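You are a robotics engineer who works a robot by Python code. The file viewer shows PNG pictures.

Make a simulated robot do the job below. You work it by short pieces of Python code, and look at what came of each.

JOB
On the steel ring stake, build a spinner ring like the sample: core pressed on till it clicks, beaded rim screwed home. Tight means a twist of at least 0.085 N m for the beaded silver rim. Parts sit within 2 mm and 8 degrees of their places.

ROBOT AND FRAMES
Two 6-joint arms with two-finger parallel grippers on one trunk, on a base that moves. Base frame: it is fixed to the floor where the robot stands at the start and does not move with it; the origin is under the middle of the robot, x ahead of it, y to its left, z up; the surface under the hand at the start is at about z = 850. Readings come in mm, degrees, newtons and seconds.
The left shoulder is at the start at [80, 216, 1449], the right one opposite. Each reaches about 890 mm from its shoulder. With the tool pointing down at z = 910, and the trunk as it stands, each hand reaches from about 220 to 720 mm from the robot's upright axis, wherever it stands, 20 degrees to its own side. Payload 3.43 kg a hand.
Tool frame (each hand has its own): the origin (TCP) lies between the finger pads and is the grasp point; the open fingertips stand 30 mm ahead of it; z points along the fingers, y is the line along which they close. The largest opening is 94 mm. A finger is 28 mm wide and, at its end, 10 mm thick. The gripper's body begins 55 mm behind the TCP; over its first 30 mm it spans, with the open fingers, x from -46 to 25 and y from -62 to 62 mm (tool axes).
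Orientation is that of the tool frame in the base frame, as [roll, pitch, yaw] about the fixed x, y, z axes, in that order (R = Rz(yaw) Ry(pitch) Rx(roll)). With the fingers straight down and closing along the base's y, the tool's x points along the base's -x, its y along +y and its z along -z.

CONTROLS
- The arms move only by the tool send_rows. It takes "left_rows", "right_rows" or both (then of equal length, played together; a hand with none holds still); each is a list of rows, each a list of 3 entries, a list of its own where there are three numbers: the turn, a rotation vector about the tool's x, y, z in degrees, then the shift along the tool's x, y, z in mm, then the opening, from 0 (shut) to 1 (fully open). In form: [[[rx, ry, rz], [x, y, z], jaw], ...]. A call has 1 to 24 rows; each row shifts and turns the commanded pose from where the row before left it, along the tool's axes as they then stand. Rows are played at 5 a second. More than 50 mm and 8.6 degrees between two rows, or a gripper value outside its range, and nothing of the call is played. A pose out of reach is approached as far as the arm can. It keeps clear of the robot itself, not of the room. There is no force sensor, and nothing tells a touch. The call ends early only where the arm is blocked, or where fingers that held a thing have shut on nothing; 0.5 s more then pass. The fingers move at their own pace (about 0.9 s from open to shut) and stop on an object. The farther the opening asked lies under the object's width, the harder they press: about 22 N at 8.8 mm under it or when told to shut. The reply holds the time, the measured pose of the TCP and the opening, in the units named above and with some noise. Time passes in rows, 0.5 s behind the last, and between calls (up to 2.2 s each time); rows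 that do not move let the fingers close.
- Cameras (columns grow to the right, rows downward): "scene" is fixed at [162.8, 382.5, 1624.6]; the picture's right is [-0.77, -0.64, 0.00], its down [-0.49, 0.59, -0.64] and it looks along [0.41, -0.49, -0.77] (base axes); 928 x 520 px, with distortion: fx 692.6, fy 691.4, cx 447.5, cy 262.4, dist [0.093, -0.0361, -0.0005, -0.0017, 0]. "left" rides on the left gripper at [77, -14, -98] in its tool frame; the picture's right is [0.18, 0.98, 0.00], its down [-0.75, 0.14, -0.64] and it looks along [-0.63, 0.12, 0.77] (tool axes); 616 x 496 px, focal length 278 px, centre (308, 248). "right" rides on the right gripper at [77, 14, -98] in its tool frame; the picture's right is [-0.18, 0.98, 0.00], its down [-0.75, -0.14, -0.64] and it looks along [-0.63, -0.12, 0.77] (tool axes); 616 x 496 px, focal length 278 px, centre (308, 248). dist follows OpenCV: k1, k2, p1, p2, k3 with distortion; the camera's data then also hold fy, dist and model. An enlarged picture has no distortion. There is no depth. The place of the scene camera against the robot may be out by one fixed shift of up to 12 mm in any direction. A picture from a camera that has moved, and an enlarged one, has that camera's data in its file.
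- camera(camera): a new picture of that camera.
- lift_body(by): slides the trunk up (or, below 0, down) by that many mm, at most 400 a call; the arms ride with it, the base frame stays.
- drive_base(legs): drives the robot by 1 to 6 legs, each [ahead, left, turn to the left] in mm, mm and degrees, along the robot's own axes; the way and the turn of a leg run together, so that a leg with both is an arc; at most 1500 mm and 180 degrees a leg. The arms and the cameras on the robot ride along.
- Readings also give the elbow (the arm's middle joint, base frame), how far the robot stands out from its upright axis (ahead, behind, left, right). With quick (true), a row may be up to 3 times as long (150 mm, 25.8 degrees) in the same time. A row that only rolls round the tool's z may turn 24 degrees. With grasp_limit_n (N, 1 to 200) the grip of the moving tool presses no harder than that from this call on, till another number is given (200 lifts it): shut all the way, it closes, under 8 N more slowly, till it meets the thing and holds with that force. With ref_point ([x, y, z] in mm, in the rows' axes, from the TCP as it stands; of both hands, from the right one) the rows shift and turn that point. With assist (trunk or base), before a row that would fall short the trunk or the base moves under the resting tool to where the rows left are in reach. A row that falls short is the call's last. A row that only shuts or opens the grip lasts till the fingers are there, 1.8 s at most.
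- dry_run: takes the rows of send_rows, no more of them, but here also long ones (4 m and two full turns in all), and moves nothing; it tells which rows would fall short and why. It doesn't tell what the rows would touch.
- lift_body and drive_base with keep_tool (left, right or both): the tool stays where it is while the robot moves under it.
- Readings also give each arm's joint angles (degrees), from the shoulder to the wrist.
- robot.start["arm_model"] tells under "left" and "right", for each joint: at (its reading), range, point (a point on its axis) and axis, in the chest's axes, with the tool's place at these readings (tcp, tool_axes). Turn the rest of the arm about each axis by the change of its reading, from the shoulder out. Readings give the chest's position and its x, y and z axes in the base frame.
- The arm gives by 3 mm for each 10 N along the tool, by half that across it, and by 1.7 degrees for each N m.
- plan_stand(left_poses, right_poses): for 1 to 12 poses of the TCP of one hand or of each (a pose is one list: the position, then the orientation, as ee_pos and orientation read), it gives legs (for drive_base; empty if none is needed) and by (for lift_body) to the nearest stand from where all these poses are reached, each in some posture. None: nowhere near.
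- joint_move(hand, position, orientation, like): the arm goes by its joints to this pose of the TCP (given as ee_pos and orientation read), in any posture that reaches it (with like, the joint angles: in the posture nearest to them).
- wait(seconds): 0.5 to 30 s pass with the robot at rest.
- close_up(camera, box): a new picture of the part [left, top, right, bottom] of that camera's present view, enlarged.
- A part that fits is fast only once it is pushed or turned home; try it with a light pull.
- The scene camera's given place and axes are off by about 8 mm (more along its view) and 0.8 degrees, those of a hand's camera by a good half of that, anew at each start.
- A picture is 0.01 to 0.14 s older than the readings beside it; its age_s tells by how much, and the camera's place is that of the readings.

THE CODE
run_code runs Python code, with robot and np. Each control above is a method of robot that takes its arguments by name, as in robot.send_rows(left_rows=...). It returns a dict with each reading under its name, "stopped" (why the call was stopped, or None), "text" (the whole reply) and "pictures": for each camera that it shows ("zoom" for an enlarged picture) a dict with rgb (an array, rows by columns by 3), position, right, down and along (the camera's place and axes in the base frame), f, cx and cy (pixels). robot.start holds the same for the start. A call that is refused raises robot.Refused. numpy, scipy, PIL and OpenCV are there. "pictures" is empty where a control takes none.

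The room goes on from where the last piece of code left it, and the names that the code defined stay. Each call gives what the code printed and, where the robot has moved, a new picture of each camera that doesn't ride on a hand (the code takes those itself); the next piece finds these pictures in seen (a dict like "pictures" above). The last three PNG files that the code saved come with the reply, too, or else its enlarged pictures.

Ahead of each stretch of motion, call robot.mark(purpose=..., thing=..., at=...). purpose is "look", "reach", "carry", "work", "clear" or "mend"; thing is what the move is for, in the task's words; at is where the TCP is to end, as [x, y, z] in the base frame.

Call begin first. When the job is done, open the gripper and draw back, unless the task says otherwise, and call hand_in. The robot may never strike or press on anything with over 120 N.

Request:
begin()

```text
The code runs in /workdir/runs/start0.
time: 0.0
left_ee_pos: [490.0, 284.0, 998.9]
left_orientation: [-180.0, 0.2, -180.0]
left_opening: 93.9
left_joint angles: [9.6, 11.9, 0.0, 103.4, 0.0, -115.2, -9.6]
left_elbow: [191.3, 234.2, 1103.1]
right_ee_pos: [552.3, -150.2, 1000.7]
right_orientation: [-180.0, 0.0, -180.0]
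right_opening: 94.1
right_joint angles: [-7.8, 21.5, 0.0, 89.6, 0.0, -111.1, 7.8]
right_elbow: [246.2, -194.0, 1123.4]
trunk travel left (down, up): [-780.0, 60.0]
robot x, y, heading: [-0.7, 2.0, 0.1]
stands out: [599.0, 332.0, 347.0, 304.0]
chest position: [0.3, -0.5, 1448.0]
chest axes: [[1.0, 0.0, -0.0002], [0.0, 1.0, 0.0], [0.0002, 0.0, 1.0]]
at 0 s; pictures: scene
```

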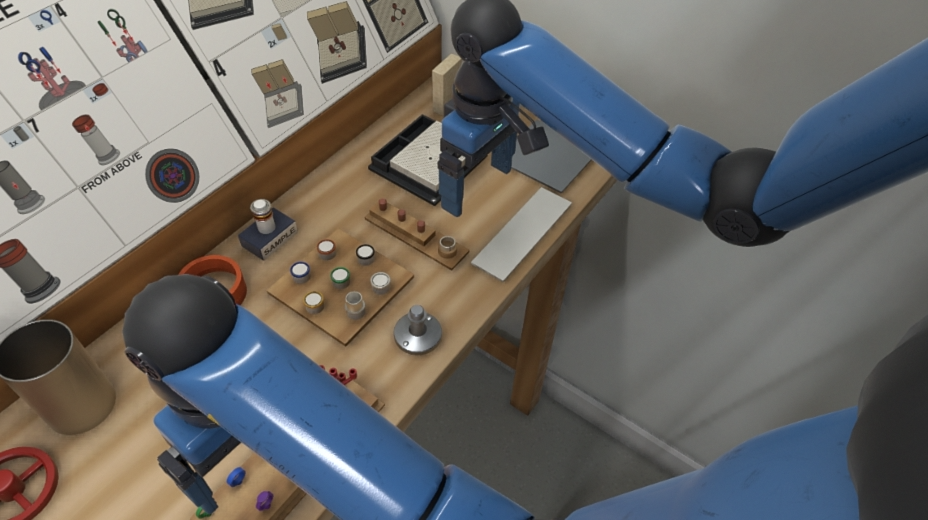

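```python
from PIL import Image
import json
print({k:v for k,v in robot.start.items() if k not in('pictures',)})
def save(p,name):
    Image.fromarray(np.asarray(p['rgb']).astype(np.uint8)).save(name)
def cu(cam,box,name):
    r=robot.close_up(camera=cam,box=box)
    p=r['pictures']['zoom']; save(p,name); return p
z1=cu('scene',[220,185,320,270],'z1.png')
z2=cu('scene',[265,220,425,350],'z2.png')
z3=cu('scene',[360,185,480,365],'z3.png')
print({k:(v if k!='rgb' else v.shape) for k,v in z1.items()})
```

```text
{'stopped': None, 'text': 'time: 0.0\nleft_ee_pos: [490.0, 284.0, 998.9]\nleft_orientation: [-180.0, 0.2, -180.0]\nleft_opening: 93.9\nleft_joint angles: [9.6, 11.9, 0.0, 103.4, 0.0, -115.2, -9.6]\nleft_elbow: [191.3, 234.2, 1103.1]\nright_ee_pos: [552.3, -150.2, 1000.7]\nright_orientation: [-180.0, 0.0, -180.0]\nright_opening: 94.1\nright_joint angles: [-7.8, 21.5, 0.0, 89.6, 0.0, -111.1, 7.8]\nright_elbow: [246.2, -194.0, 1123.4]\ntrunk travel left (down, up): [-780.0, 60.0]\nrobot x, y, heading: [-0.7, 2.0, 0.1]\nstands out: [599.0, 332.0, 347.0, 304.0]\nchest position: [0.3, -0.5, 1448.0]\nchest axes: [[1.0, 0.0, -0.0002], [0.0, 1.0, 0.0], [0.0002, 0.0, 1.0]]', 'time': 0.0, 'left_ee_pos': [490.0, 284.0, 998.9], 'left_orientation': [-180.0, 0.2, -180.0], 'left_opening': 93.9, 'left_joint angles': [9.6, 11.9, 0.0, 103.4, 0.0, -115.2, -9.6], 'left_elbow': [191.3, 234.2, 1103.1], 'right_ee_pos': [552.3, -150.2, 1000.7], 'right_orientation': [-180.0, 0.0, -180.0], 'right_opening': 94.1, 'right_joint angles': [-7.8, 21.5, 0.0, 89.6, 0.0, -111.1, 7.8], 'right_elbow': [246.2, -194.0, 1123.4], 'trunk travel left (down, up)': [-780.0, 60.0], 'robot x, y, heading': [-0.7, 2.0, 0.1], 'stands out': [599.0, 332.0, 347.0, 304.0], 'chest position': [0.3, -0.5, 1448.0], 'chest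 axes': [[1.0, 0.0, -0.0002], [0.0, 1.0, 0.0], [0.0002, 0.0, 1.0]], 'arm_model': {'left': {'at': [9.58, 11.95, 0.0, 103.36, 0.0, -115.17, -9.58], 'range': [[-107.0, 107.0], [-66.0, 124.0], [0.0, 0.0], [2.0, 147.0], [-164.0, 164.0], [-115.0, 115.0], [-172.0, 172.0]], 'point': [[79.6, 215.6, 102.1], [79.7, 215.6, 0.2], [101.9, 219.3, -106.1], [189.4, 234.1, -346.7], [295.6, 252.0, -336.6], [488.1, 284.5, -244.3], [488.3, 284.5, -314.3]], 'axis': [[-0.0002, 0.0, 1.0], [0.1664, -0.9861, 0.0], [0.0, 0.0, 0.0], [0.1664, -0.9861, 0.0], [-0.8913, -0.1504, -0.4278], [0.1664, -0.9861, 0.0], [-0.0027, -0.0005, 1.0]], 'slides': [False, False, False, False, False, False, False], 'tcp': [488.6, 284.6, -449.3], 'tool_axes': [[-1.0, 0.0, -0.0027], [0.0, 1.0, 0.0005], [0.0027, 0.0005, -1.0]]}, 'right': {'at': [-7.78, 21.53, 0.0, 89.58, 0.0, -111.1, 7.78], 'range': [[-107.0, 107.0], [-66.0, 124.0], [0.0, 0.0], [2.0, 147.0], [-164.0, 164.0], [-115.0, 115.0], [-172.0, 172.0]], 'point': [[79.6, -215.7, 102.1], [79.7, -215.7, 0.2], [119.2, -210.3, -100.9], [245.6, -193.0, -323.3], [352.8, -178.4, -321.2], [552.4, -151.1, -243.4], [552.4, -151.1, -313.4]], 'axis': [[0.0002, 0.0, -1.0], [0.1353, -0.9908, 0.0], [0.0, 0.0, 0.0], [0.1353, -0.9908, 0.0], [0.9242, 0.1262, 0.3604], [0.1353, -0.9908, 0.0001], [0.0003, 0.0, -1.0]], 'slides': [False, False, False, False, False, False, False], 'tcp': [552.4, -151.1, -448.4], 'tool_axes': [[-1.0, 0.0, -0.0003], [0.0, 1.0, 0.0], [0.0003, 0.0, -1.0]]}}}
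{'position': array([ 162.8,  382.5, 1624.6]), 'right': array([-0.7713, -0.6365,  0.    ]), 'down': array([-0.4904,  0.5942, -0.6375]), 'along': array([ 0.4058, -0.4917, -0.7704]), 'f': 4238.0, 'cx': 1540.3, 'cy': 471.7, 'age_s': 0.073, 'rgb': (518, 928, 3)}
at 0 s; pictures: z1.png, z2.png, z3.png
```

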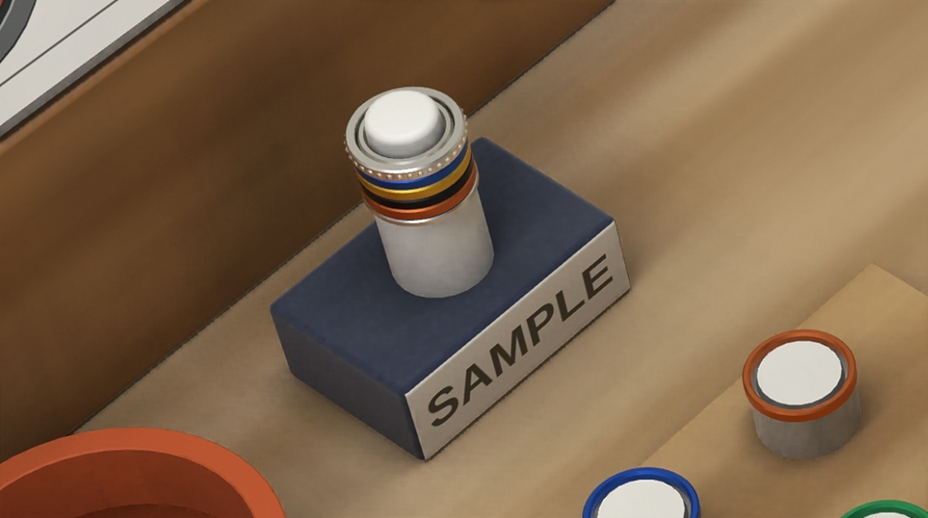

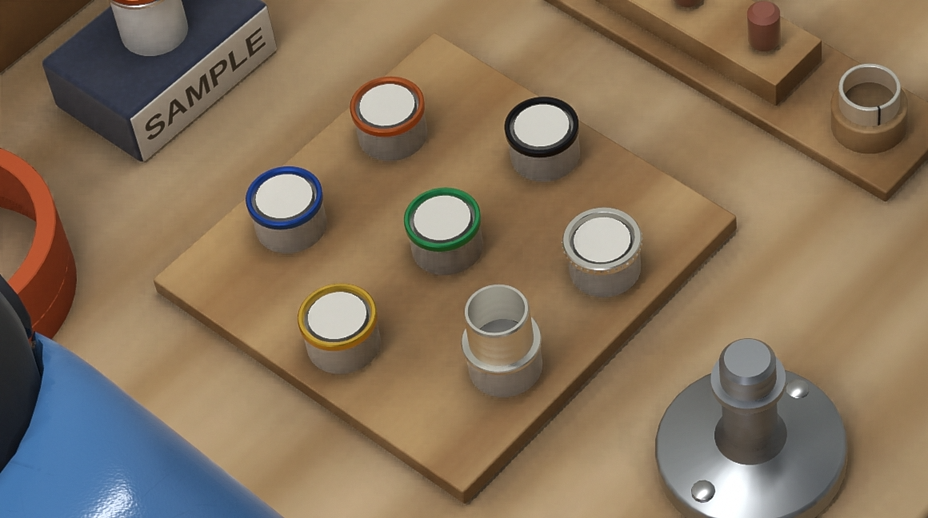

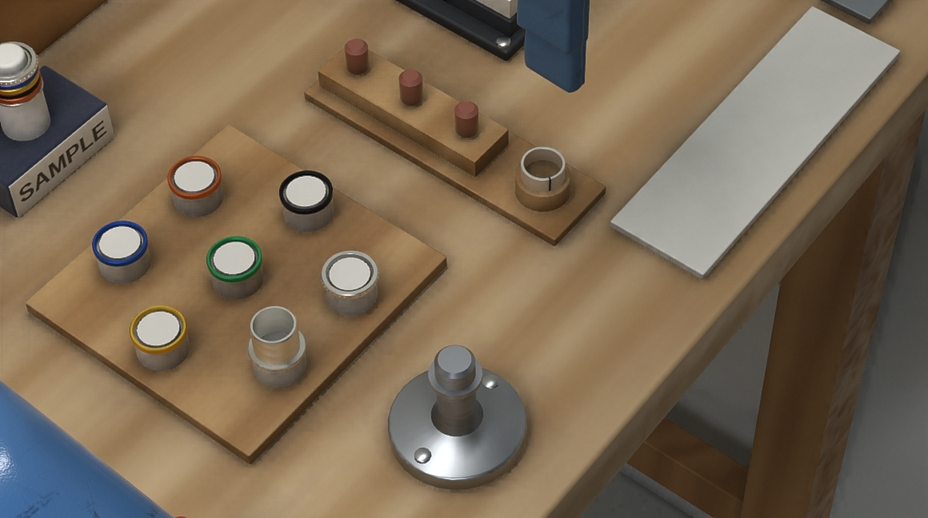

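```python
z1=cu('scene',[240,193,284,243],'z1.png')
z2=cu('scene',[335,265,400,325],'z2.png')
z3=cu('scene',[385,298,450,360],'z3.png')
for z in (z1,z2,z3): print({k:(v if k!='rgb' else v.shape) for k,v in z.items()})
```

```text
{'position': array([ 162.8,  382.5, 1624.6]), 'right': array([-0.7713, -0.6365,  0.    ]), 'down': array([-0.4904,  0.5942, -0.6375]), 'along': array([ 0.4058, -0.4917, -0.7704]), 'f': 7215.0, 'cx': 2379.9, 'cy': 718.9, 'age_s': 0.073, 'rgb': (518, 928, 3)}
{'position': array([ 162.8,  382.5, 1624.6]), 'right': array([-0.7713, -0.6365,  0.    ]), 'down': array([-0.4904,  0.5942, -0.6375]), 'along': array([ 0.4058, -0.4917, -0.7704]), 'f': 5980.1, 'cx': 1152.8, 'cy': -22.4, 'age_s': 0.073, 'rgb': (518, 928, 3)}
{'position': array([ 162.8,  382.5, 1624.6]), 'right': array([-0.7713, -0.6365,  0.    ]), 'down': array([-0.4904,  0.5942, -0.6375]), 'along': array([ 0.4058, -0.4917, -0.7704]), 'f': 5792.7, 'cx': 714.3, 'cy': -297.9, 'age_s': 0.073, 'rgb': (518, 928, 3)}
at 0 s; pictures: z1.png, z2.png, z3.png
```

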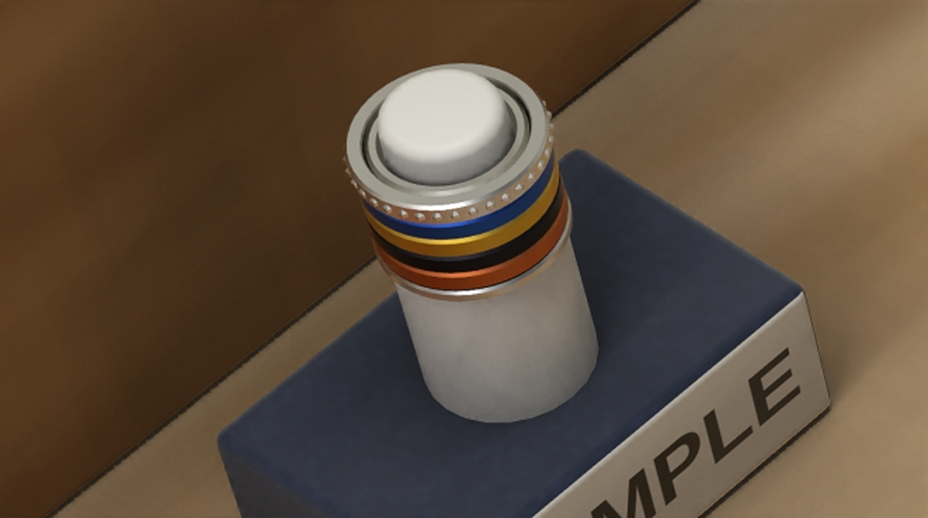

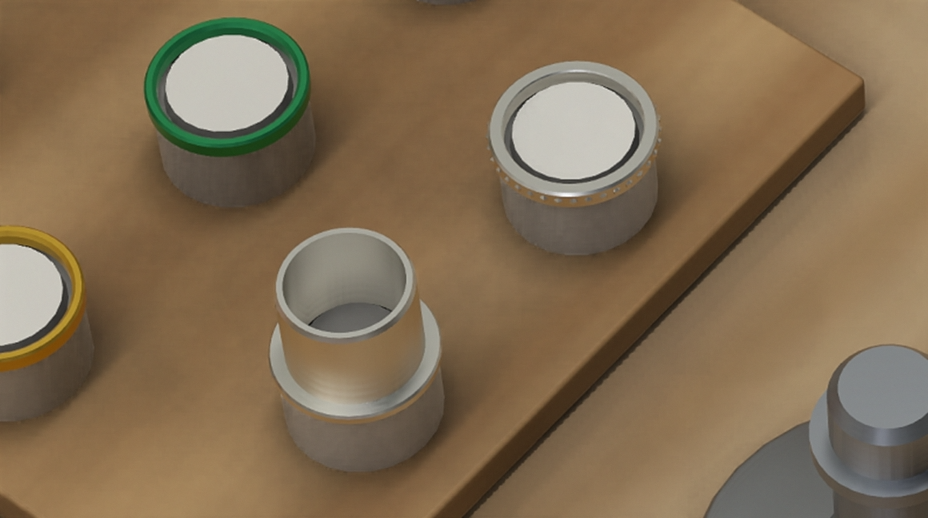

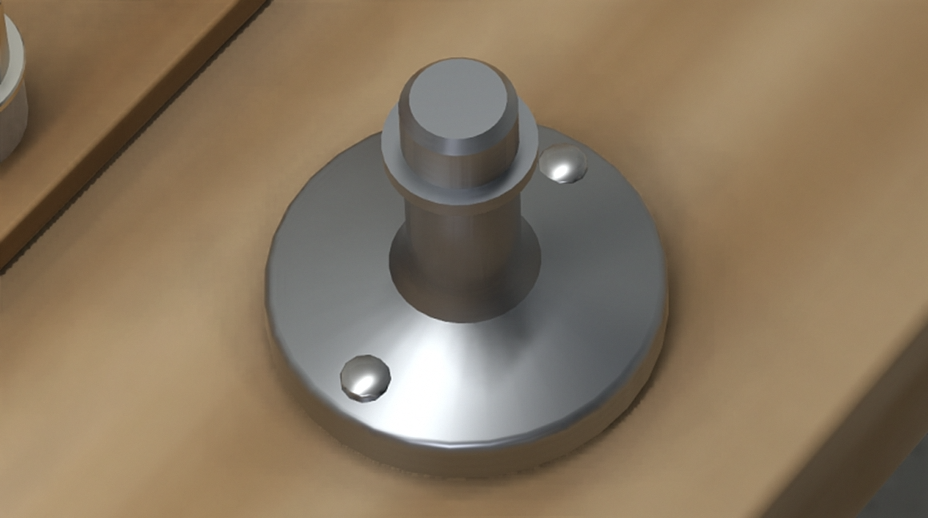

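```python
pr=robot.camera(camera='right')['pictures']['right']; save(pr,'r.png')
pl=robot.camera(camera='left')['pictures']['left']; save(pl,'l.png')
sc=robot.camera(camera='scene')['pictures']['scene']; save(sc,'s.png')
for z in (pr,pl,sc): print({k:(v if k!='rgb' else v.shape) for k,v in z.items()})
```

```text
{'position': array([ 476.4, -136.9, 1097.5]), 'right': array([ 0.1829,  0.9831, -0.0012]), 'down': array([ 0.7536, -0.1394,  0.6423]), 'along': array([ 0.6313, -0.1183, -0.7664]), 'f': 278.0, 'cx': 308.0, 'cy': 248.0, 'age_s': 0.042, 'rgb': (496, 616, 3)}
{'position': array([ 413.1,  270.1, 1096. ]), 'right': array([-1.841e-01,  9.829e-01, -2.000e-04]), 'down': array([0.7521, 0.141 , 0.6438]), 'along': array([ 0.6329,  0.1184, -0.7652]), 'f': 278.0, 'cx': 308.0, 'cy': 248.0, 'age_s': 0.028, 'rgb': (496, 616, 3)}
{'position': array([ 162.8,  382.5, 1624.6]), 'right': array([-0.7713, -0.6365,  0.    ]), 'down': array([-0.4904,  0.5942, -0.6375]), 'along': array([ 0.4058, -0.4917, -0.7704]), 'f': 692.6, 'cx': 447.5, 'cy': 262.4, 'fy': 691.4, 'dist': array([ 0.093 , -0.0361, -0.0005, -0.0017,  0.    ]), 'model': 'radial', 'age_s': 0.073, 'rgb': (520, 928, 3)}
at 0 s; pictures: r.png, l.png, s.png
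```

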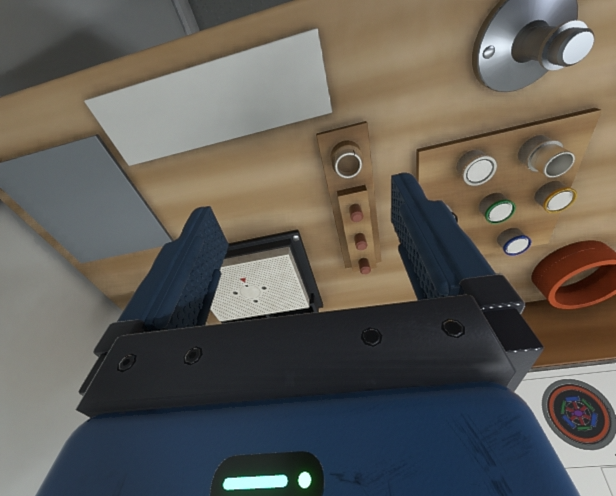

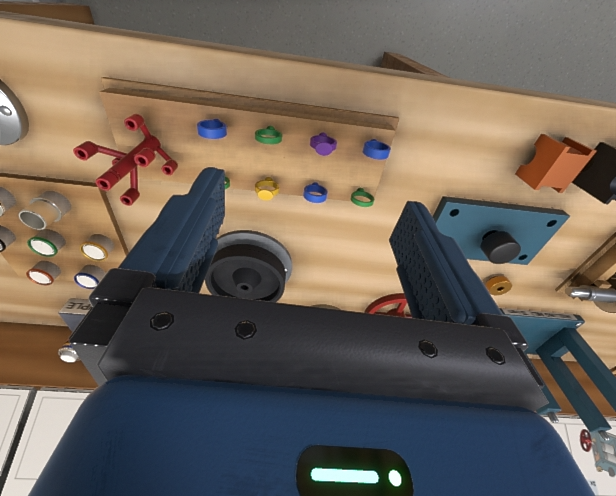

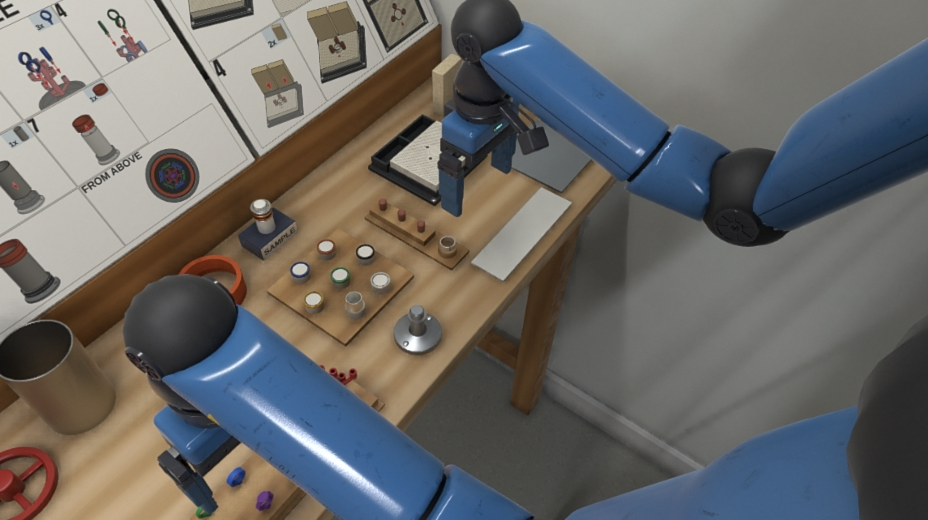

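```python
r1=cu('right',[445,120,595,270],'z1.png')
r2=cu('right',[465,0,615,110],'z2.png')
l1=cu('left',[0,180,130,300],'z3.png')
for z in (r1,r2,l1): print({k:(v if k!='rgb' else v.shape) for k,v in z.items()})
```

```text
{'position': array([ 476.4, -136.9, 1097.5]), 'right': array([ 0.1829,  0.9831, -0.0012]), 'down': array([ 0.7536, -0.1394,  0.6423]), 'along': array([ 0.6313, -0.1183, -0.7664]), 'f': 919.1, 'cx': -393.0, 'cy': 423.3, 'age_s': 0.042, 'rgb': (496, 616, 3)}
{'position': array([ 476.4, -136.9, 1097.5]), 'right': array([ 0.1829,  0.9831, -0.0012]), 'down': array([ 0.7536, -0.1394,  0.6423]), 'along': array([ 0.6313, -0.1183, -0.7664]), 'f': 1141.5, 'cx': -644.7, 'cy': 1018.5, 'age_s': 0.042, 'rgb': (496, 616, 3)}
{'position': array([ 413.1,  270.1, 1096. ]), 'right': array([-1.841e-01,  9.829e-01, -2.000e-04]), 'down': array([0.7521, 0.141 , 0.6438]), 'along': array([ 0.6329,  0.1184, -0.7652]), 'f': 1148.9, 'cx': 1273.1, 'cy': 281.1, 'age_s': 0.028, 'rgb': (496, 616, 3)}
at 0 s; pictures: z1.png, z2.png, z3.png
```

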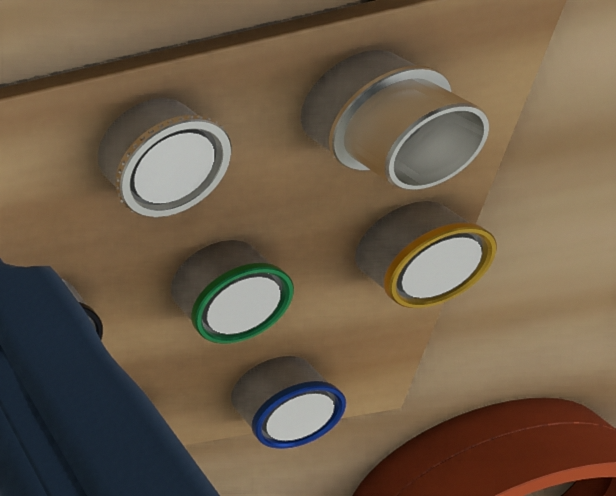

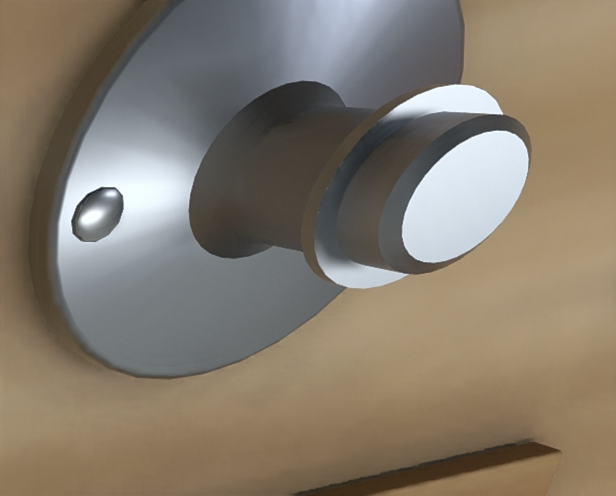

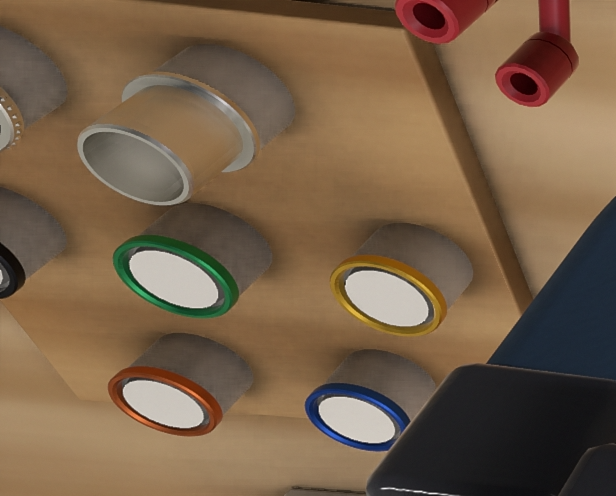

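```python
import cv2
from scipy.spatial.transform import Rotation as Rot
from scipy.optimize import least_squares
def ray(p,u,v):
    d=p['along']+p['right']*(u-p['cx'])/p['f']+p['down']*(v-p['cy'])/p.get('fy',p['f'])
    return np.array(p['position'],float), d/np.linalg.norm(d)
def atz(p,u,v,z):
    o,d=ray(p,u,v); return o+d*(z-o[2])/d[2]
def proj(p,X):
    X=np.asarray(X,float)-p['position']
    w=X@p['along']
    return np.stack([p['cx']+p['f']*(X@p['right'])/w, p['cy']+p.get('fy',p['f'])*(X@p['down'])/w],-1)
def tri(rays):
    A=np.zeros((3,3));b=np.zeros(3)
    for o,d in rays:
        M=np.eye(3)-np.outer(d,d);A+=M;b+=M@o
    X=np.linalg.solve(A,b)
    return X,[round(float(np.linalg.norm(np.cross(X-o,d))),2) for o,d in rays]
def discs(p,thr=170,amin=500):
    im=np.asarray(p['rgb']).astype(np.uint8)
    m=(im.min(2)>thr).astype(np.uint8)
    m=cv2.morphologyEx(m,cv2.MORPH_OPEN,np.ones((5,5),np.uint8))
    cs,_=cv2.findContours(m,cv2.RETR_LIST,cv2.CHAIN_APPROX_NONE)
    out=[]
    for c in cs:
        a=cv2.contourArea(c)
        if a>amin:
            e=cv2.fitEllipse(c)
            if abs(a/(np.pi*e[1][0]*e[1][1]/4)-1)<0.05: out.append(e)
    return out
s1=cu('scene',[265,220,425,350],'z1.png')
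for n,p in (('s',s1),('r',r1),('l',l1)):
    print(n,[(np.round(e[0],1).tolist(),np.round(e[1],1).tolist()) for e in discs(p,160)])
```

```text
s [([336.7, 315.1], [44.9, 57.7]), ([601.6, 239.3], [43.4, 55.6]), ([441.7, 217.4], [42.8, 55.7]), ([283.5, 195.8], [41.8, 56.1]), ([541.2, 124.9], [40.4, 53.8]), ([386.6, 104.3], [39.7, 54.0])]
r [([299.8, 416.6], [37.7, 70.4]), ([243.4, 304.9], [45.9, 77.8]), ([441.4, 267.1], [45.1, 86.4]), ([173.9, 167.7], [57.3, 87.4])]
l [([356.3, 419.4], [37.9, 78.9]), ([162.9, 403.7], [36.7, 84.1]), ([386.5, 298.0], [45.7, 87.1]), ([173.4, 278.9], [44.3, 94.2])]
at 0 s; pictures: z1.png
```

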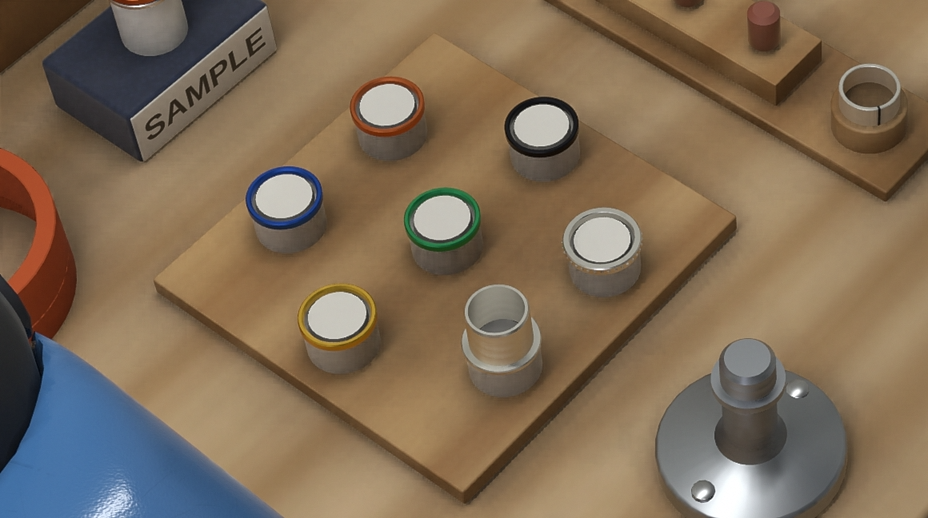

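```python
obs={'gold':[(s1,336.7,315.1),(r1,441.4,267.1),(l1,386.5,298.0)],
'green':[(s1,441.7,217.4),(r1,243.4,304.9),(l1,173.4,278.9)],
'blue':[(s1,283.5,195.8),(r1,299.8,416.6),(l1,356.3,419.4)],
'rim':[(s1,601.6,239.3),(r1,173.9,167.7)],
'orange':[(s1,386.6,104.3),(l1,162.9,403.7)],
'coretop':[(s1,497,310),(r1,438,148),(l1,134.5,164)],
'stake':[(s1,747,358),(r2,465.5,196.5)]}
for k,v in obs.items():
    print(k,*[ (np.round(x,1)) for x in tri([ray(*a) for a in v])])
    if len(v)==3: print('    hands only',*[ (np.round(x,1)) for x in tri([ray(*a) for a in v[1:]])])
print(atz(s1,541.2,124.9,875))
print(s1['f'])
```

```text
gold [654.7  71.3 867.8] [6.9 2.9 4.8]
    hands only [653.9  74.8 864.8] [0.2 0.2]
green [657.7  18.5 867.8] [6.7 3.  4.5]
    hands only [657.   21.8 864.9] [0.2 0.2]
blue [707.3  47.7 867.5] [7.5 3.3 4.9]
    hands only [706.7  51.3 864.4] [0.2 0.2]
rim [605.5 -12.1 875.1] [2.9 2.9]
orange [733.  -23.9 845.5] [0.7 0.7]
coretop [605.   42.1 884.4] [6.  2.3 4.5]
    hands only [604.2  45.4 881.7] [0.4 0.4]
stake [519.4   9.5 906.6] [1.7 1.7]
[661.158363   -37.14309913 875.        ]
2759.4
at 0 s; pictures: none, as the robot has not moved
```

```python
O=[-180,0,-180]
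poses=[[604,45,900],[707,51,890],[710,-10,890],[657,-38,890],[654,75,890],[604,-10,890],[518,12,915],[518,12,965],[707,51,930]]
print(robot.plan_stand(right_poses=[p+O for p in poses])['text'])
print(robot.plan_stand(left_poses=[p+O for p in poses])['text'])
# table edge
for uv in [(0,97),(150,49),(300,0)]: print('edge r',atz(pr,*uv,850))
for uv in [(0,15),(300,59),(615,105)]: print('edge l',atz(pl,*uv,850))
AM=robot.start['arm_model']
def fk(h,q):
    m=AM[h];R=np.eye(3);t=np.zeros(3)
    for a,p,q0,qq in zip(m['axis'],m['point'],m['at'],q):
        a=np.array(a,float)
        if np.linalg.norm(a)<.5: continue
        Ri=Rot.from_rotvec(a/np.linalg.norm(a)*np.radians(qq-q0)).as_matrix();p=np.array(p)
        t=t+R@(p-Ri@p);R=R@Ri
    return R@np.array(m['tcp'])+t, R@np.array(m['tool_axes']).T
RD=np.diag([-1.,1,-1])
def ik(h,pos,Rt=RD):
    m=AM[h];idx=[0,1,3,4,5,6]
    def f(x):
        q=np.zeros(7);q[idx]=x;p,R=fk(h,q)
        return np.r_[p-pos,200*Rot.from_matrix(R@Rt.T).as_rotvec()]
    s=least_squares(f,np.array(m['at'])[idx]);return np.round(s.x,0),round(np.linalg.norm(s.fun),1)
for b in [(70,120,0),(70,150,-20),(80,120,-30),(60,180,-30),(50,100,-80)]:
    print(b)
    for p in [poses[1],poses[2],poses[6],poses[7]]:
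        print('   ',p,ik('right',np.array(p)-np.array([b[0],b[1],1448+b[2]])))
```

```text
legs: [[225.0, 150.0, 0.0]]
by: 0.0
legs: [[225.0, -75.0, 0.0]]
by: 0.0
edge r [ 480.6954883  -388.36085485  850.        ]
edge r [ 473.95672724 -253.4818582   850.        ]
edge r [ 467.85535398 -141.0086037   850.        ]
edge l [452.04121258  64.79713739 850.        ]
edge l [439.04760621 268.92518117 850.        ]
edge l [422.68434432 523.8887928  850.        ]
(70, 120, 0)
    [707, 51, 890] (array([-15.,  44.,  30.,   0., -75.,  15.]), np.float64(0.0))
    [710, -10, 890] (array([ -9.,  41.,  37.,   0., -78.,   9.]), np.float64(0.0))
    [518, 12, 915] (array([ -16.,    5.,   98.,    0., -102.,   16.]), np.float64(0.0))
    [518, 12, 965] (array([ -16.,    6.,  105.,    0., -111.,   16.]), np.float64(0.0))
(70, 150, -20)
    [707, 51, 890] (array([-12.,  40.,  43.,   0., -83.,  12.]), np.float64(0.0))
    [710, -10, 890] (array([ -6.,  38.,  46.,   0., -84.,   6.]), np.float64(0.0))
    [518, 12, 915] (array([ -12.,    4.,  102.,    0., -106.,   12.]), np.float64(0.0))
    [518, 12, 965] (array([ -12.,    6.,  109.,    0., -115.,   12.]), np.float64(0.0))
(80, 120, -30)
    [707, 51, 890] (array([-15.,  38.,  48.,   0., -86.,  15.]), np.float64(0.0))
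    [710, -10, 890] (array([ -9.,  36.,  52.,   0., -88.,   9.]), np.float64(0.0))
    [518, 12, 915] (array([ -17.,    4.,  104.,    0., -108.,   17.]), np.float64(0.0))
    [518, 12, 965] (array([ -17.,    6.,  111.,    0., -116.,   17.]), np.float64(0.0))
(60, 180, -30)
    [707, 51, 890] (array([ -9.,  40.,  44.,   0., -84.,   9.]), np.float64(0.0))
    [710, -10, 890] (array([ -3.,  39.,  45.,   0., -85.,   3.]), np.float64(0.0))
    [518, 12, 915] (array([  -7.,    5.,  103.,    0., -107.,    7.]), np.float64(0.0))
    [518, 12, 965] (array([  -7.,    7.,  109.,    0., -116.,    7.]), np.float64(0.0))
(50, 100, -80)
    [707, 51, 890] (array([-16.,  45.,  43.,   0., -88.,  16.]), np.float64(0.0))
    [710, -10, 890] (array([-10.,  42.,  49.,   0., -91.,  10.]), np.float64(0.0))
    [518, 12, 915] (array([ -18.,   11.,  104.,    0., -115.,   18.]), np.float64(0.0))
    [518, 12, 965] (array([ -18.,   14.,  110.,    0., -124.,   18.]), np.float64(0.0))
at 0 s; pictures: scene
```

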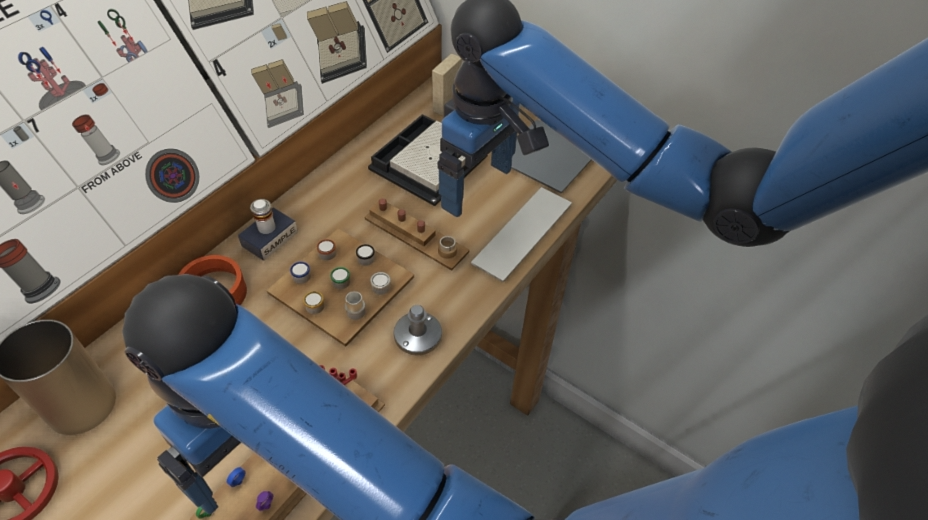

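```python
r=robot.camera(camera='right'); print(r['text']); print(r.keys())
P0={'gold':[653.9,74.8,864.8],'green':[657,21.8,864.9],'blue':[706.7,51.3,864.4],'rim':[607,-7.7,865],'orange':[709.8,-1.7,864.5],'black':[660.1,-31.2,865],'core':[604.2,45.4,874],'stake':[519,13,897]}
def zoom_at(cam,full,X,w=104,name=None):
    u,v=proj(full,X); H,W=full['rgb'].shape[:2]; h=w*H/W
    l=min(max(u-w/2,0),W-w); t=min(max(v-h/2,0),H-h)
    p=robot.close_up(camera=cam,box=[int(round(l)),int(round(t)),int(round(l+w)),int(round(t+h))])['pictures']['zoom']
    if name: save(p,name)
    return p
views=[]
def snap(cam,names,tag):
    full=robot.camera(camera=cam)['pictures'][cam]; V={'cam':cam,'full':full,'z':{},'tag':tag}
    H,W=full['rgb'].shape[:2]
    for n in names:
        u,v=proj(full,P0[n])
        if 0<u<W and 0<v<H: V['z'][n]=zoom_at(cam,full,P0[n],104 if cam!='scene' else 120)
    views.append(V); return V
def sheet(ps,name,cols=3,scale=1):
    ims=[np.asarray(p['rgb'] if isinstance(p,dict) else p).astype(np.uint8) for p in ps]
    while len(ims)%cols: ims.append(np.zeros_like(ims[0]))
    im=np.vstack([np.hstack(ims[i:i+cols]) for i in range(0,len(ims),cols)])
    if scale!=1: im=cv2.resize(im,None,fx=scale,fy=scale,interpolation=cv2.INTER_AREA if scale<1 else cv2.INTER_CUBIC)
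    Image.fromarray(im).save(name)
V0=snap('right',['gold','green','blue','rim','core','stake'],'r0')
V1=snap('left',['gold','green','blue','orange','core'],'l0')
V2=snap('scene',list(P0),'s0')
sheet(list(V0['z'].values()),'z1.png')
smp=cu('left',[30,315,110,380],'z2.png')
print('cup',atz(sc,80,405,845),'wheel',atz(sc,10,485,860),'knob',atz(pl,500,245,880),'teal',atz(pl,540,325,850),'black',atz(pl,245,262,855))
```

```text
taken
dict_keys(['stopped', 'text', 'taken', 'pictures'])
cup [779.9175981  355.34487815 845.        ] wheel [738.90758143 462.17636158 860.        ] knob [552.28334161 492.65317999 880.        ] teal [701.22659973 679.80757245 850.        ] black [647.4439213  238.11629899 855.        ]
at 0 s; pictures: z1.png, z2.png
```

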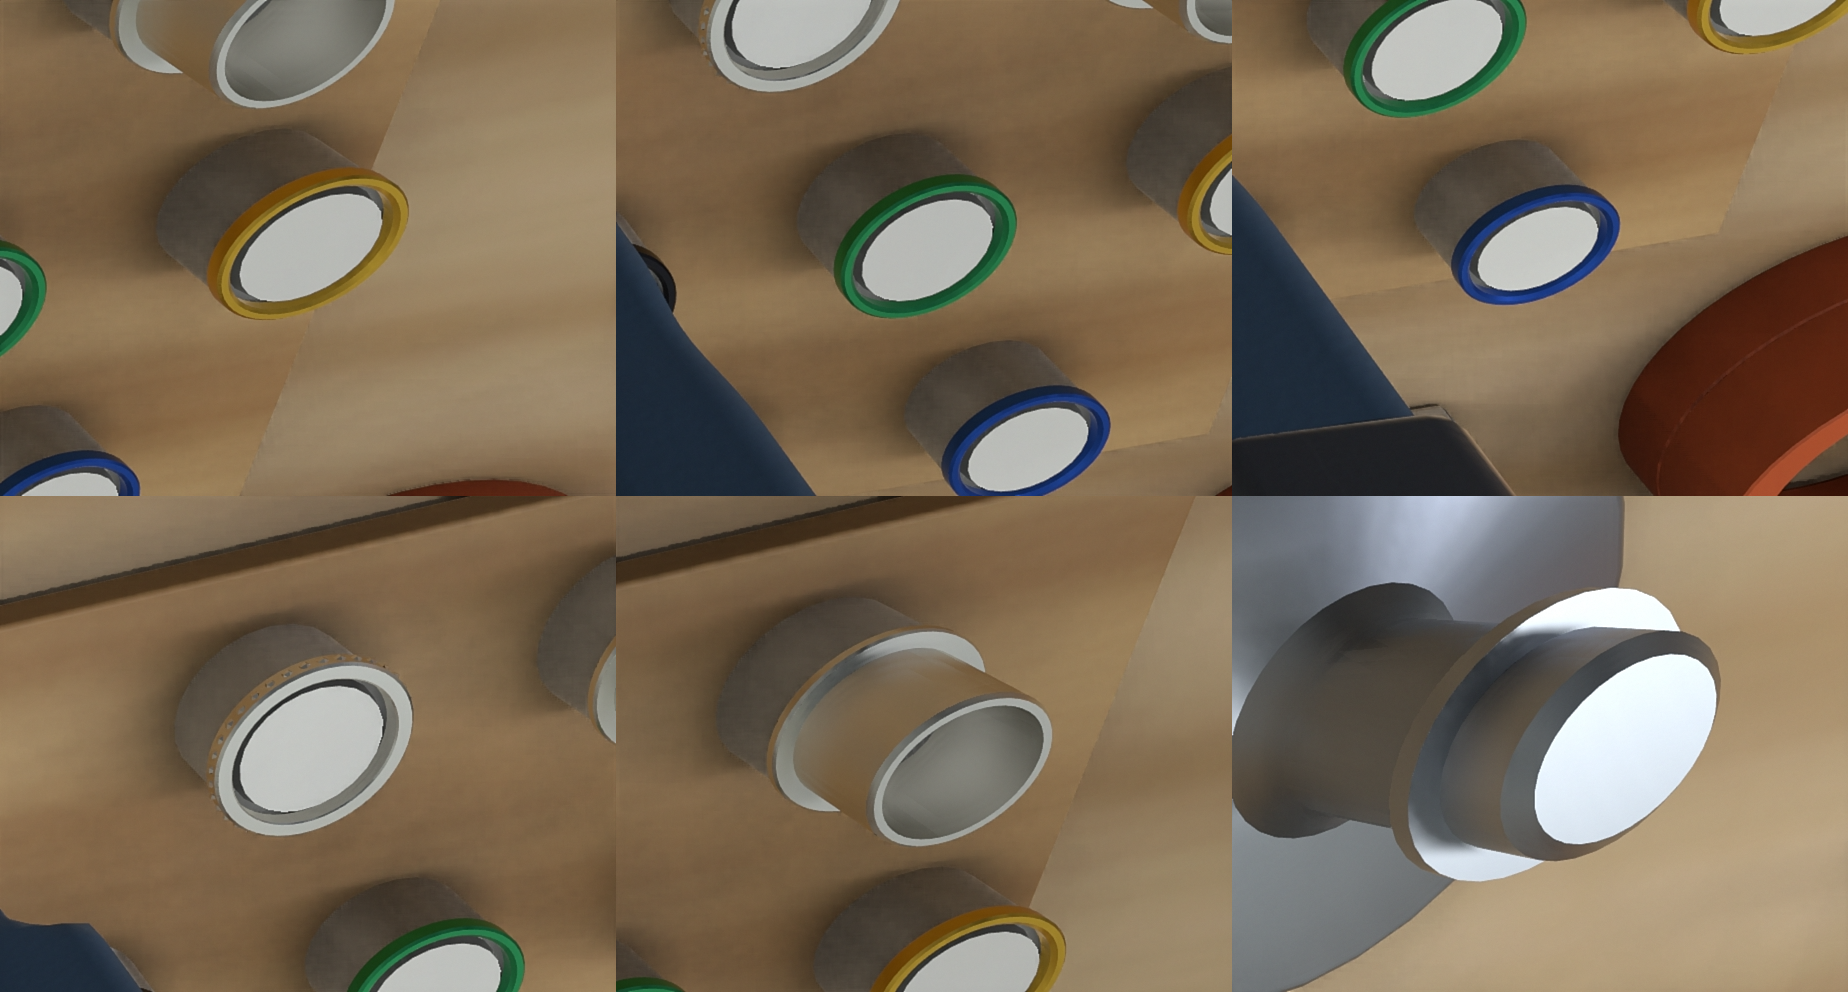

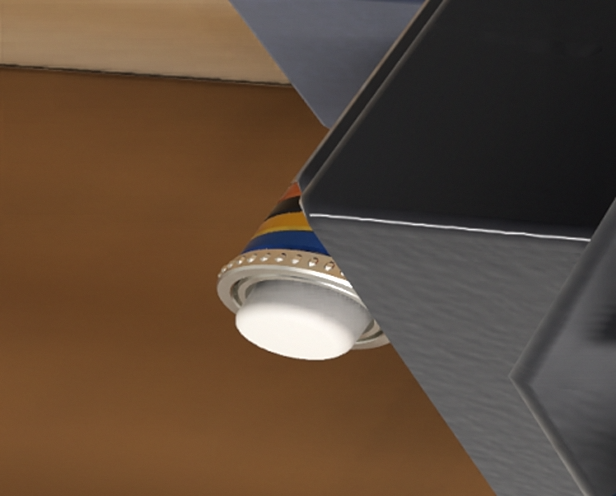

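```python
robot.mark(purpose='reach',thing='core',at=[604,45,902])
rd=robot.drive_base(legs=[[80,150,0]]); print(rd['text'])
last=rd
V3=snap('right',list(P0),'r1')
save(V3['full'],'r.png'); print(V3['z'].keys(), V3['full']['position'])
sheet(list(V3['z'].values()),'z1.png')
```

```text
time: 2.0
left_ee_pos: [570.2, 434.4, 997.4]
left_orientation: [-179.9, 0.1, -180.0]
left_opening: 93.9
left_joint angles: [9.6, 12.0, 0.0, 103.4, 0.0, -115.2, -9.6]
left_elbow: [269.5, 383.3, 1103.5]
right_ee_pos: [633.7, -1.0, 999.7]
right_orientation: [-179.9, -0.1, -180.0]
right_opening: 94.1
right_joint angles: [-7.8, 21.5, 0.0, 89.6, 0.0, -111.1, 7.8]
right_elbow: [328.5, -44.7, 1126.6]
trunk travel left (down, up): [-780.0, 60.0]
robot x, y, heading: [83.1, 146.5, -0.1]
stands out: [600.0, 404.0, 362.0, 361.0]
chest position: [81.7, 148.9, 1449.1]
chest axes: [[1.0, 0.0005, -0.0013], [-0.0005, 1.0, -0.0017], [0.0013, 0.0017, 1.0]]
dict_keys(['gold', 'green', 'blue', 'rim', 'orange', 'black', 'core']) [ 557.6   13.4 1097. ]
at 2 s; pictures: scene, r.png, z1.png
```

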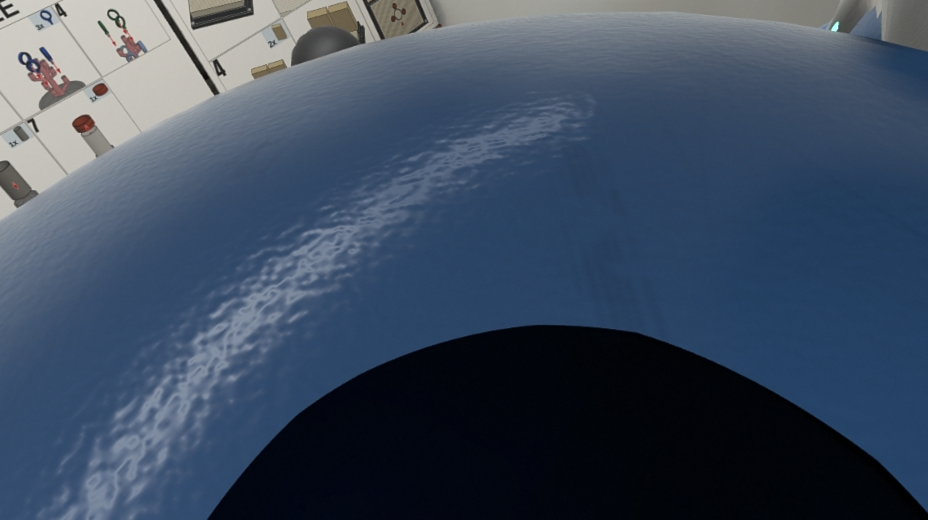

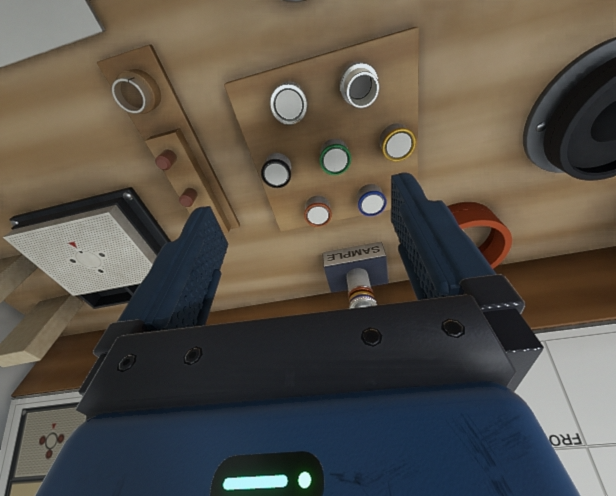

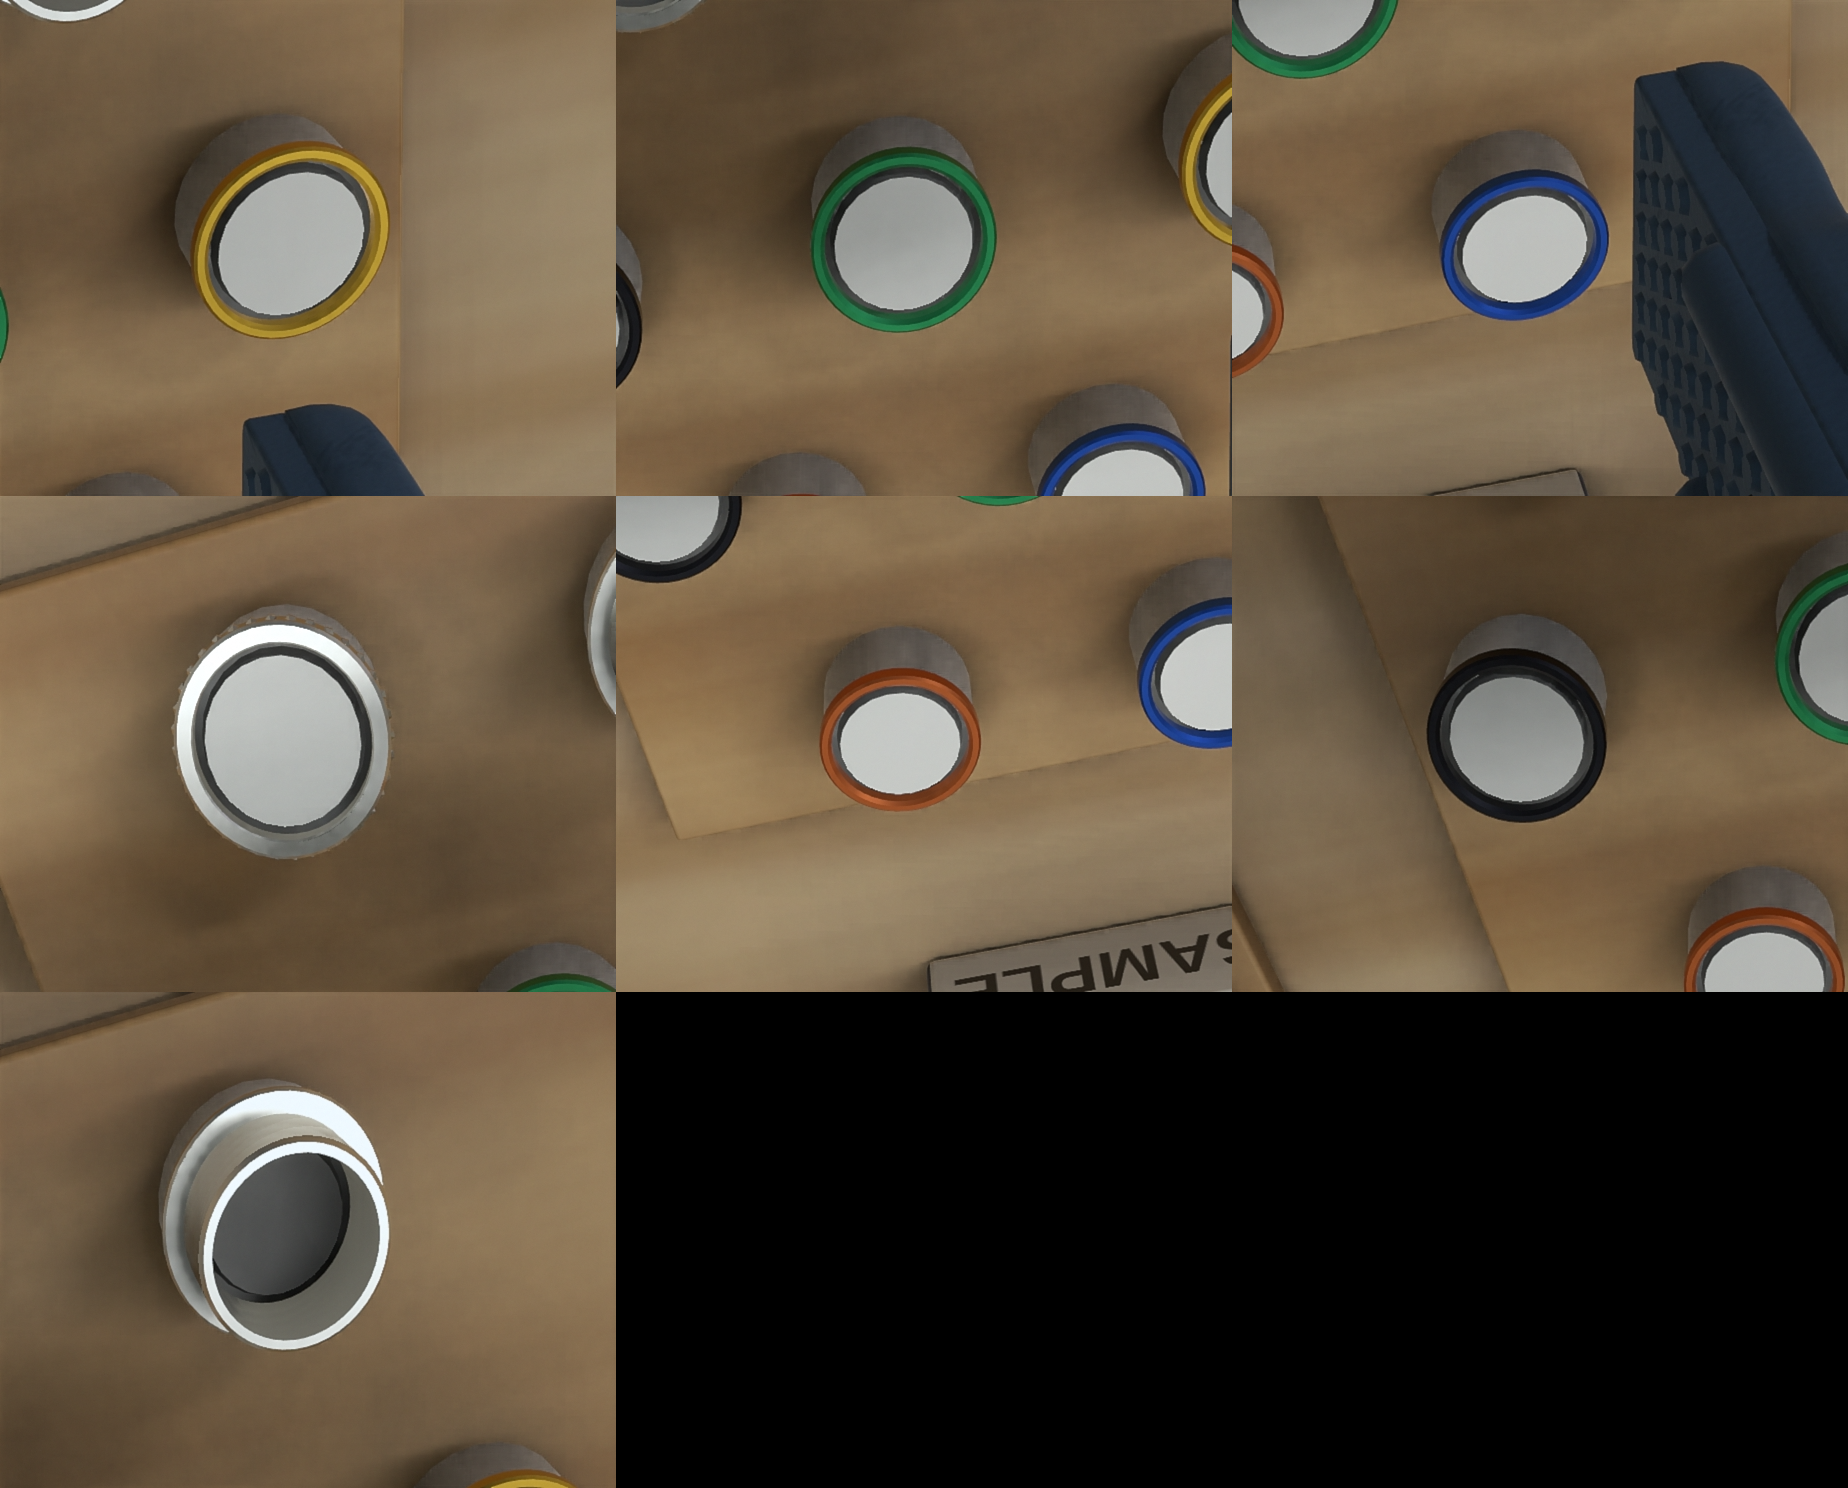

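```python
from scipy.ndimage import map_coordinates, gaussian_filter
def camR(p): 
    M=np.stack([p['right'],p['down'],p['along']],1); U,_,Vt=np.linalg.svd(M); return U@Vt
def norm_pts(p,uv): return np.c_[(uv[:,0]-p['cx'])/p['f'],(uv[:,1]-p['cy'])/p['f'],np.ones(len(uv))]
def refine(p,uv,nrm,rng=4,sign=0,sig=0.8):
    im=gaussian_filter(np.asarray(p['rgb'],float),(sig,sig,0))
    s=np.arange(-rng-1,rng+1.01,0.25)
    X=uv[:,None,:]+nrm[:,None,:]*s[None,:,None]
    prof=np.stack([map_coordinates(im[...,c],[X[...,1],X[...,0]],order=1,mode='nearest') for c in range(3)],-1)
    g=prof[:,8:]-prof[:,:-8]; ss=s[4:-4]
    g=np.linalg.norm(g,axis=2)/1.732 if sign==0 else sign*g.mean(2)
    i=g.argmax(1); ok=(i>0)&(i<len(ss)-1); i=np.clip(i,1,len(ss)-2); a=np.arange(len(uv))
    den=g[a,i-1]-2*g[a,i]+g[a,i+1]; off=np.where(abs(den)>1e-9,0.5*(g[a,i-1]-g[a,i+1])/np.where(abs(den)>1e-9,den,1),0)
    out=uv+nrm*(ss[i]+0.25*np.clip(off,-1,1))[:,None]
    H,W=im.shape[:2]; ok&=(out[:,0]>2)&(out[:,0]<W-3)&(out[:,1]>2)&(out[:,1]<H-3)
    return out,np.where(ok,g[a,i],0)
def ell_pts(e,n=96):
    t=np.linspace(0,2*np.pi,n,endpoint=False);a=np.radians(e[2]);Rm=np.array([[np.cos(a),-np.sin(a)],[np.sin(a),np.cos(a)]])
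    uv=np.c_[e[1][0]/2*np.cos(t),e[1][1]/2*np.sin(t)]@Rm.T+e[0]
    nr=np.c_[np.cos(t)/e[1][0],np.sin(t)/e[1][1]]@Rm.T; return uv,nr/np.linalg.norm(nr,axis=1)[:,None]
def disc_edge(p,guess,thr=125):
    es=discs(p,thr,1500)
    if not es: return None
    e=min(es,key=lambda e:np.hypot(*(np.array(e[0])-guess))+0.2*e[1][1])
    uv,nr=ell_pts(e); uv,g=refine(p,uv,nr,4,-1)
    return uv[g>15],e
for V in (V0,V1,V2,V3):
    V['e']={}
    for n,p in V['z'].items():
        if n in('core','stake'): continue
        o=disc_edge(p,proj(p,P0[n]),125 if n!='rim' else 160)
        if o is None: print(V['tag'],n,'none'); continue
        V['e'][n]=norm_pts(p,o[0]); print(V['tag'],n,len(o[0]),np.round(o[1][0]),np.round(o[1][1]))
o=disc_edge(V0['z']['stake'],np.array([395,252]),190); V0['e']['stake']=norm_pts(V0['z']['stake'],o[0]); print(o[1])
# finger tips at full opening
F0=[robot.close_up(camera='right',box=b)['pictures']['zoom'] for b in ([160,190,264,274],[360,160,464,244])]
sheet(F0,'z2.png',2,1.5)
```

```text
r0 gold 96 [310. 247.] [ 83. 156.]
r0 green 96 [311. 250.] [ 84. 140.]
r0 blue 96 [305. 248.] [ 69. 127.]
r0 rim 96 [311. 253.] [103. 157.]
l0 gold 96 [305. 249.] [ 66. 126.]
l0 green 96 [248. 245.] [ 64. 136.]
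l0 blue 96 [309. 245.] [ 55. 113.]
l0 orange 96 [233. 246.] [ 53. 122.]
s0 gold 96 [471. 194.] [ 89. 114.]
s0 green 96 [477. 198.] [ 85. 110.]
s0 blue 96 [475. 195.] [ 83. 110.]
s0 rim 96 [472. 202.] [ 85. 108.]
s0 orange 96 [476. 199.] [ 78. 105.]
s0 black 96 [478. 204.] [ 80. 106.]
r1 gold 96 [291. 243.] [127. 157.]
r1 green 96 [287. 243.] [129. 139.]
r1 blue 96 [292. 248.] [102. 126.]
r1 rim 96 [282. 244.] [153. 170.]
r1 orange 96 [284. 247.] [100. 119.]
r1 black 96 [284. 244.] [119. 134.]
((392.9447021484375, 252.6520233154297), (125.75896453857422, 228.5601806640625), 42.66831588745117)
at 2 s; pictures: z2.png
```

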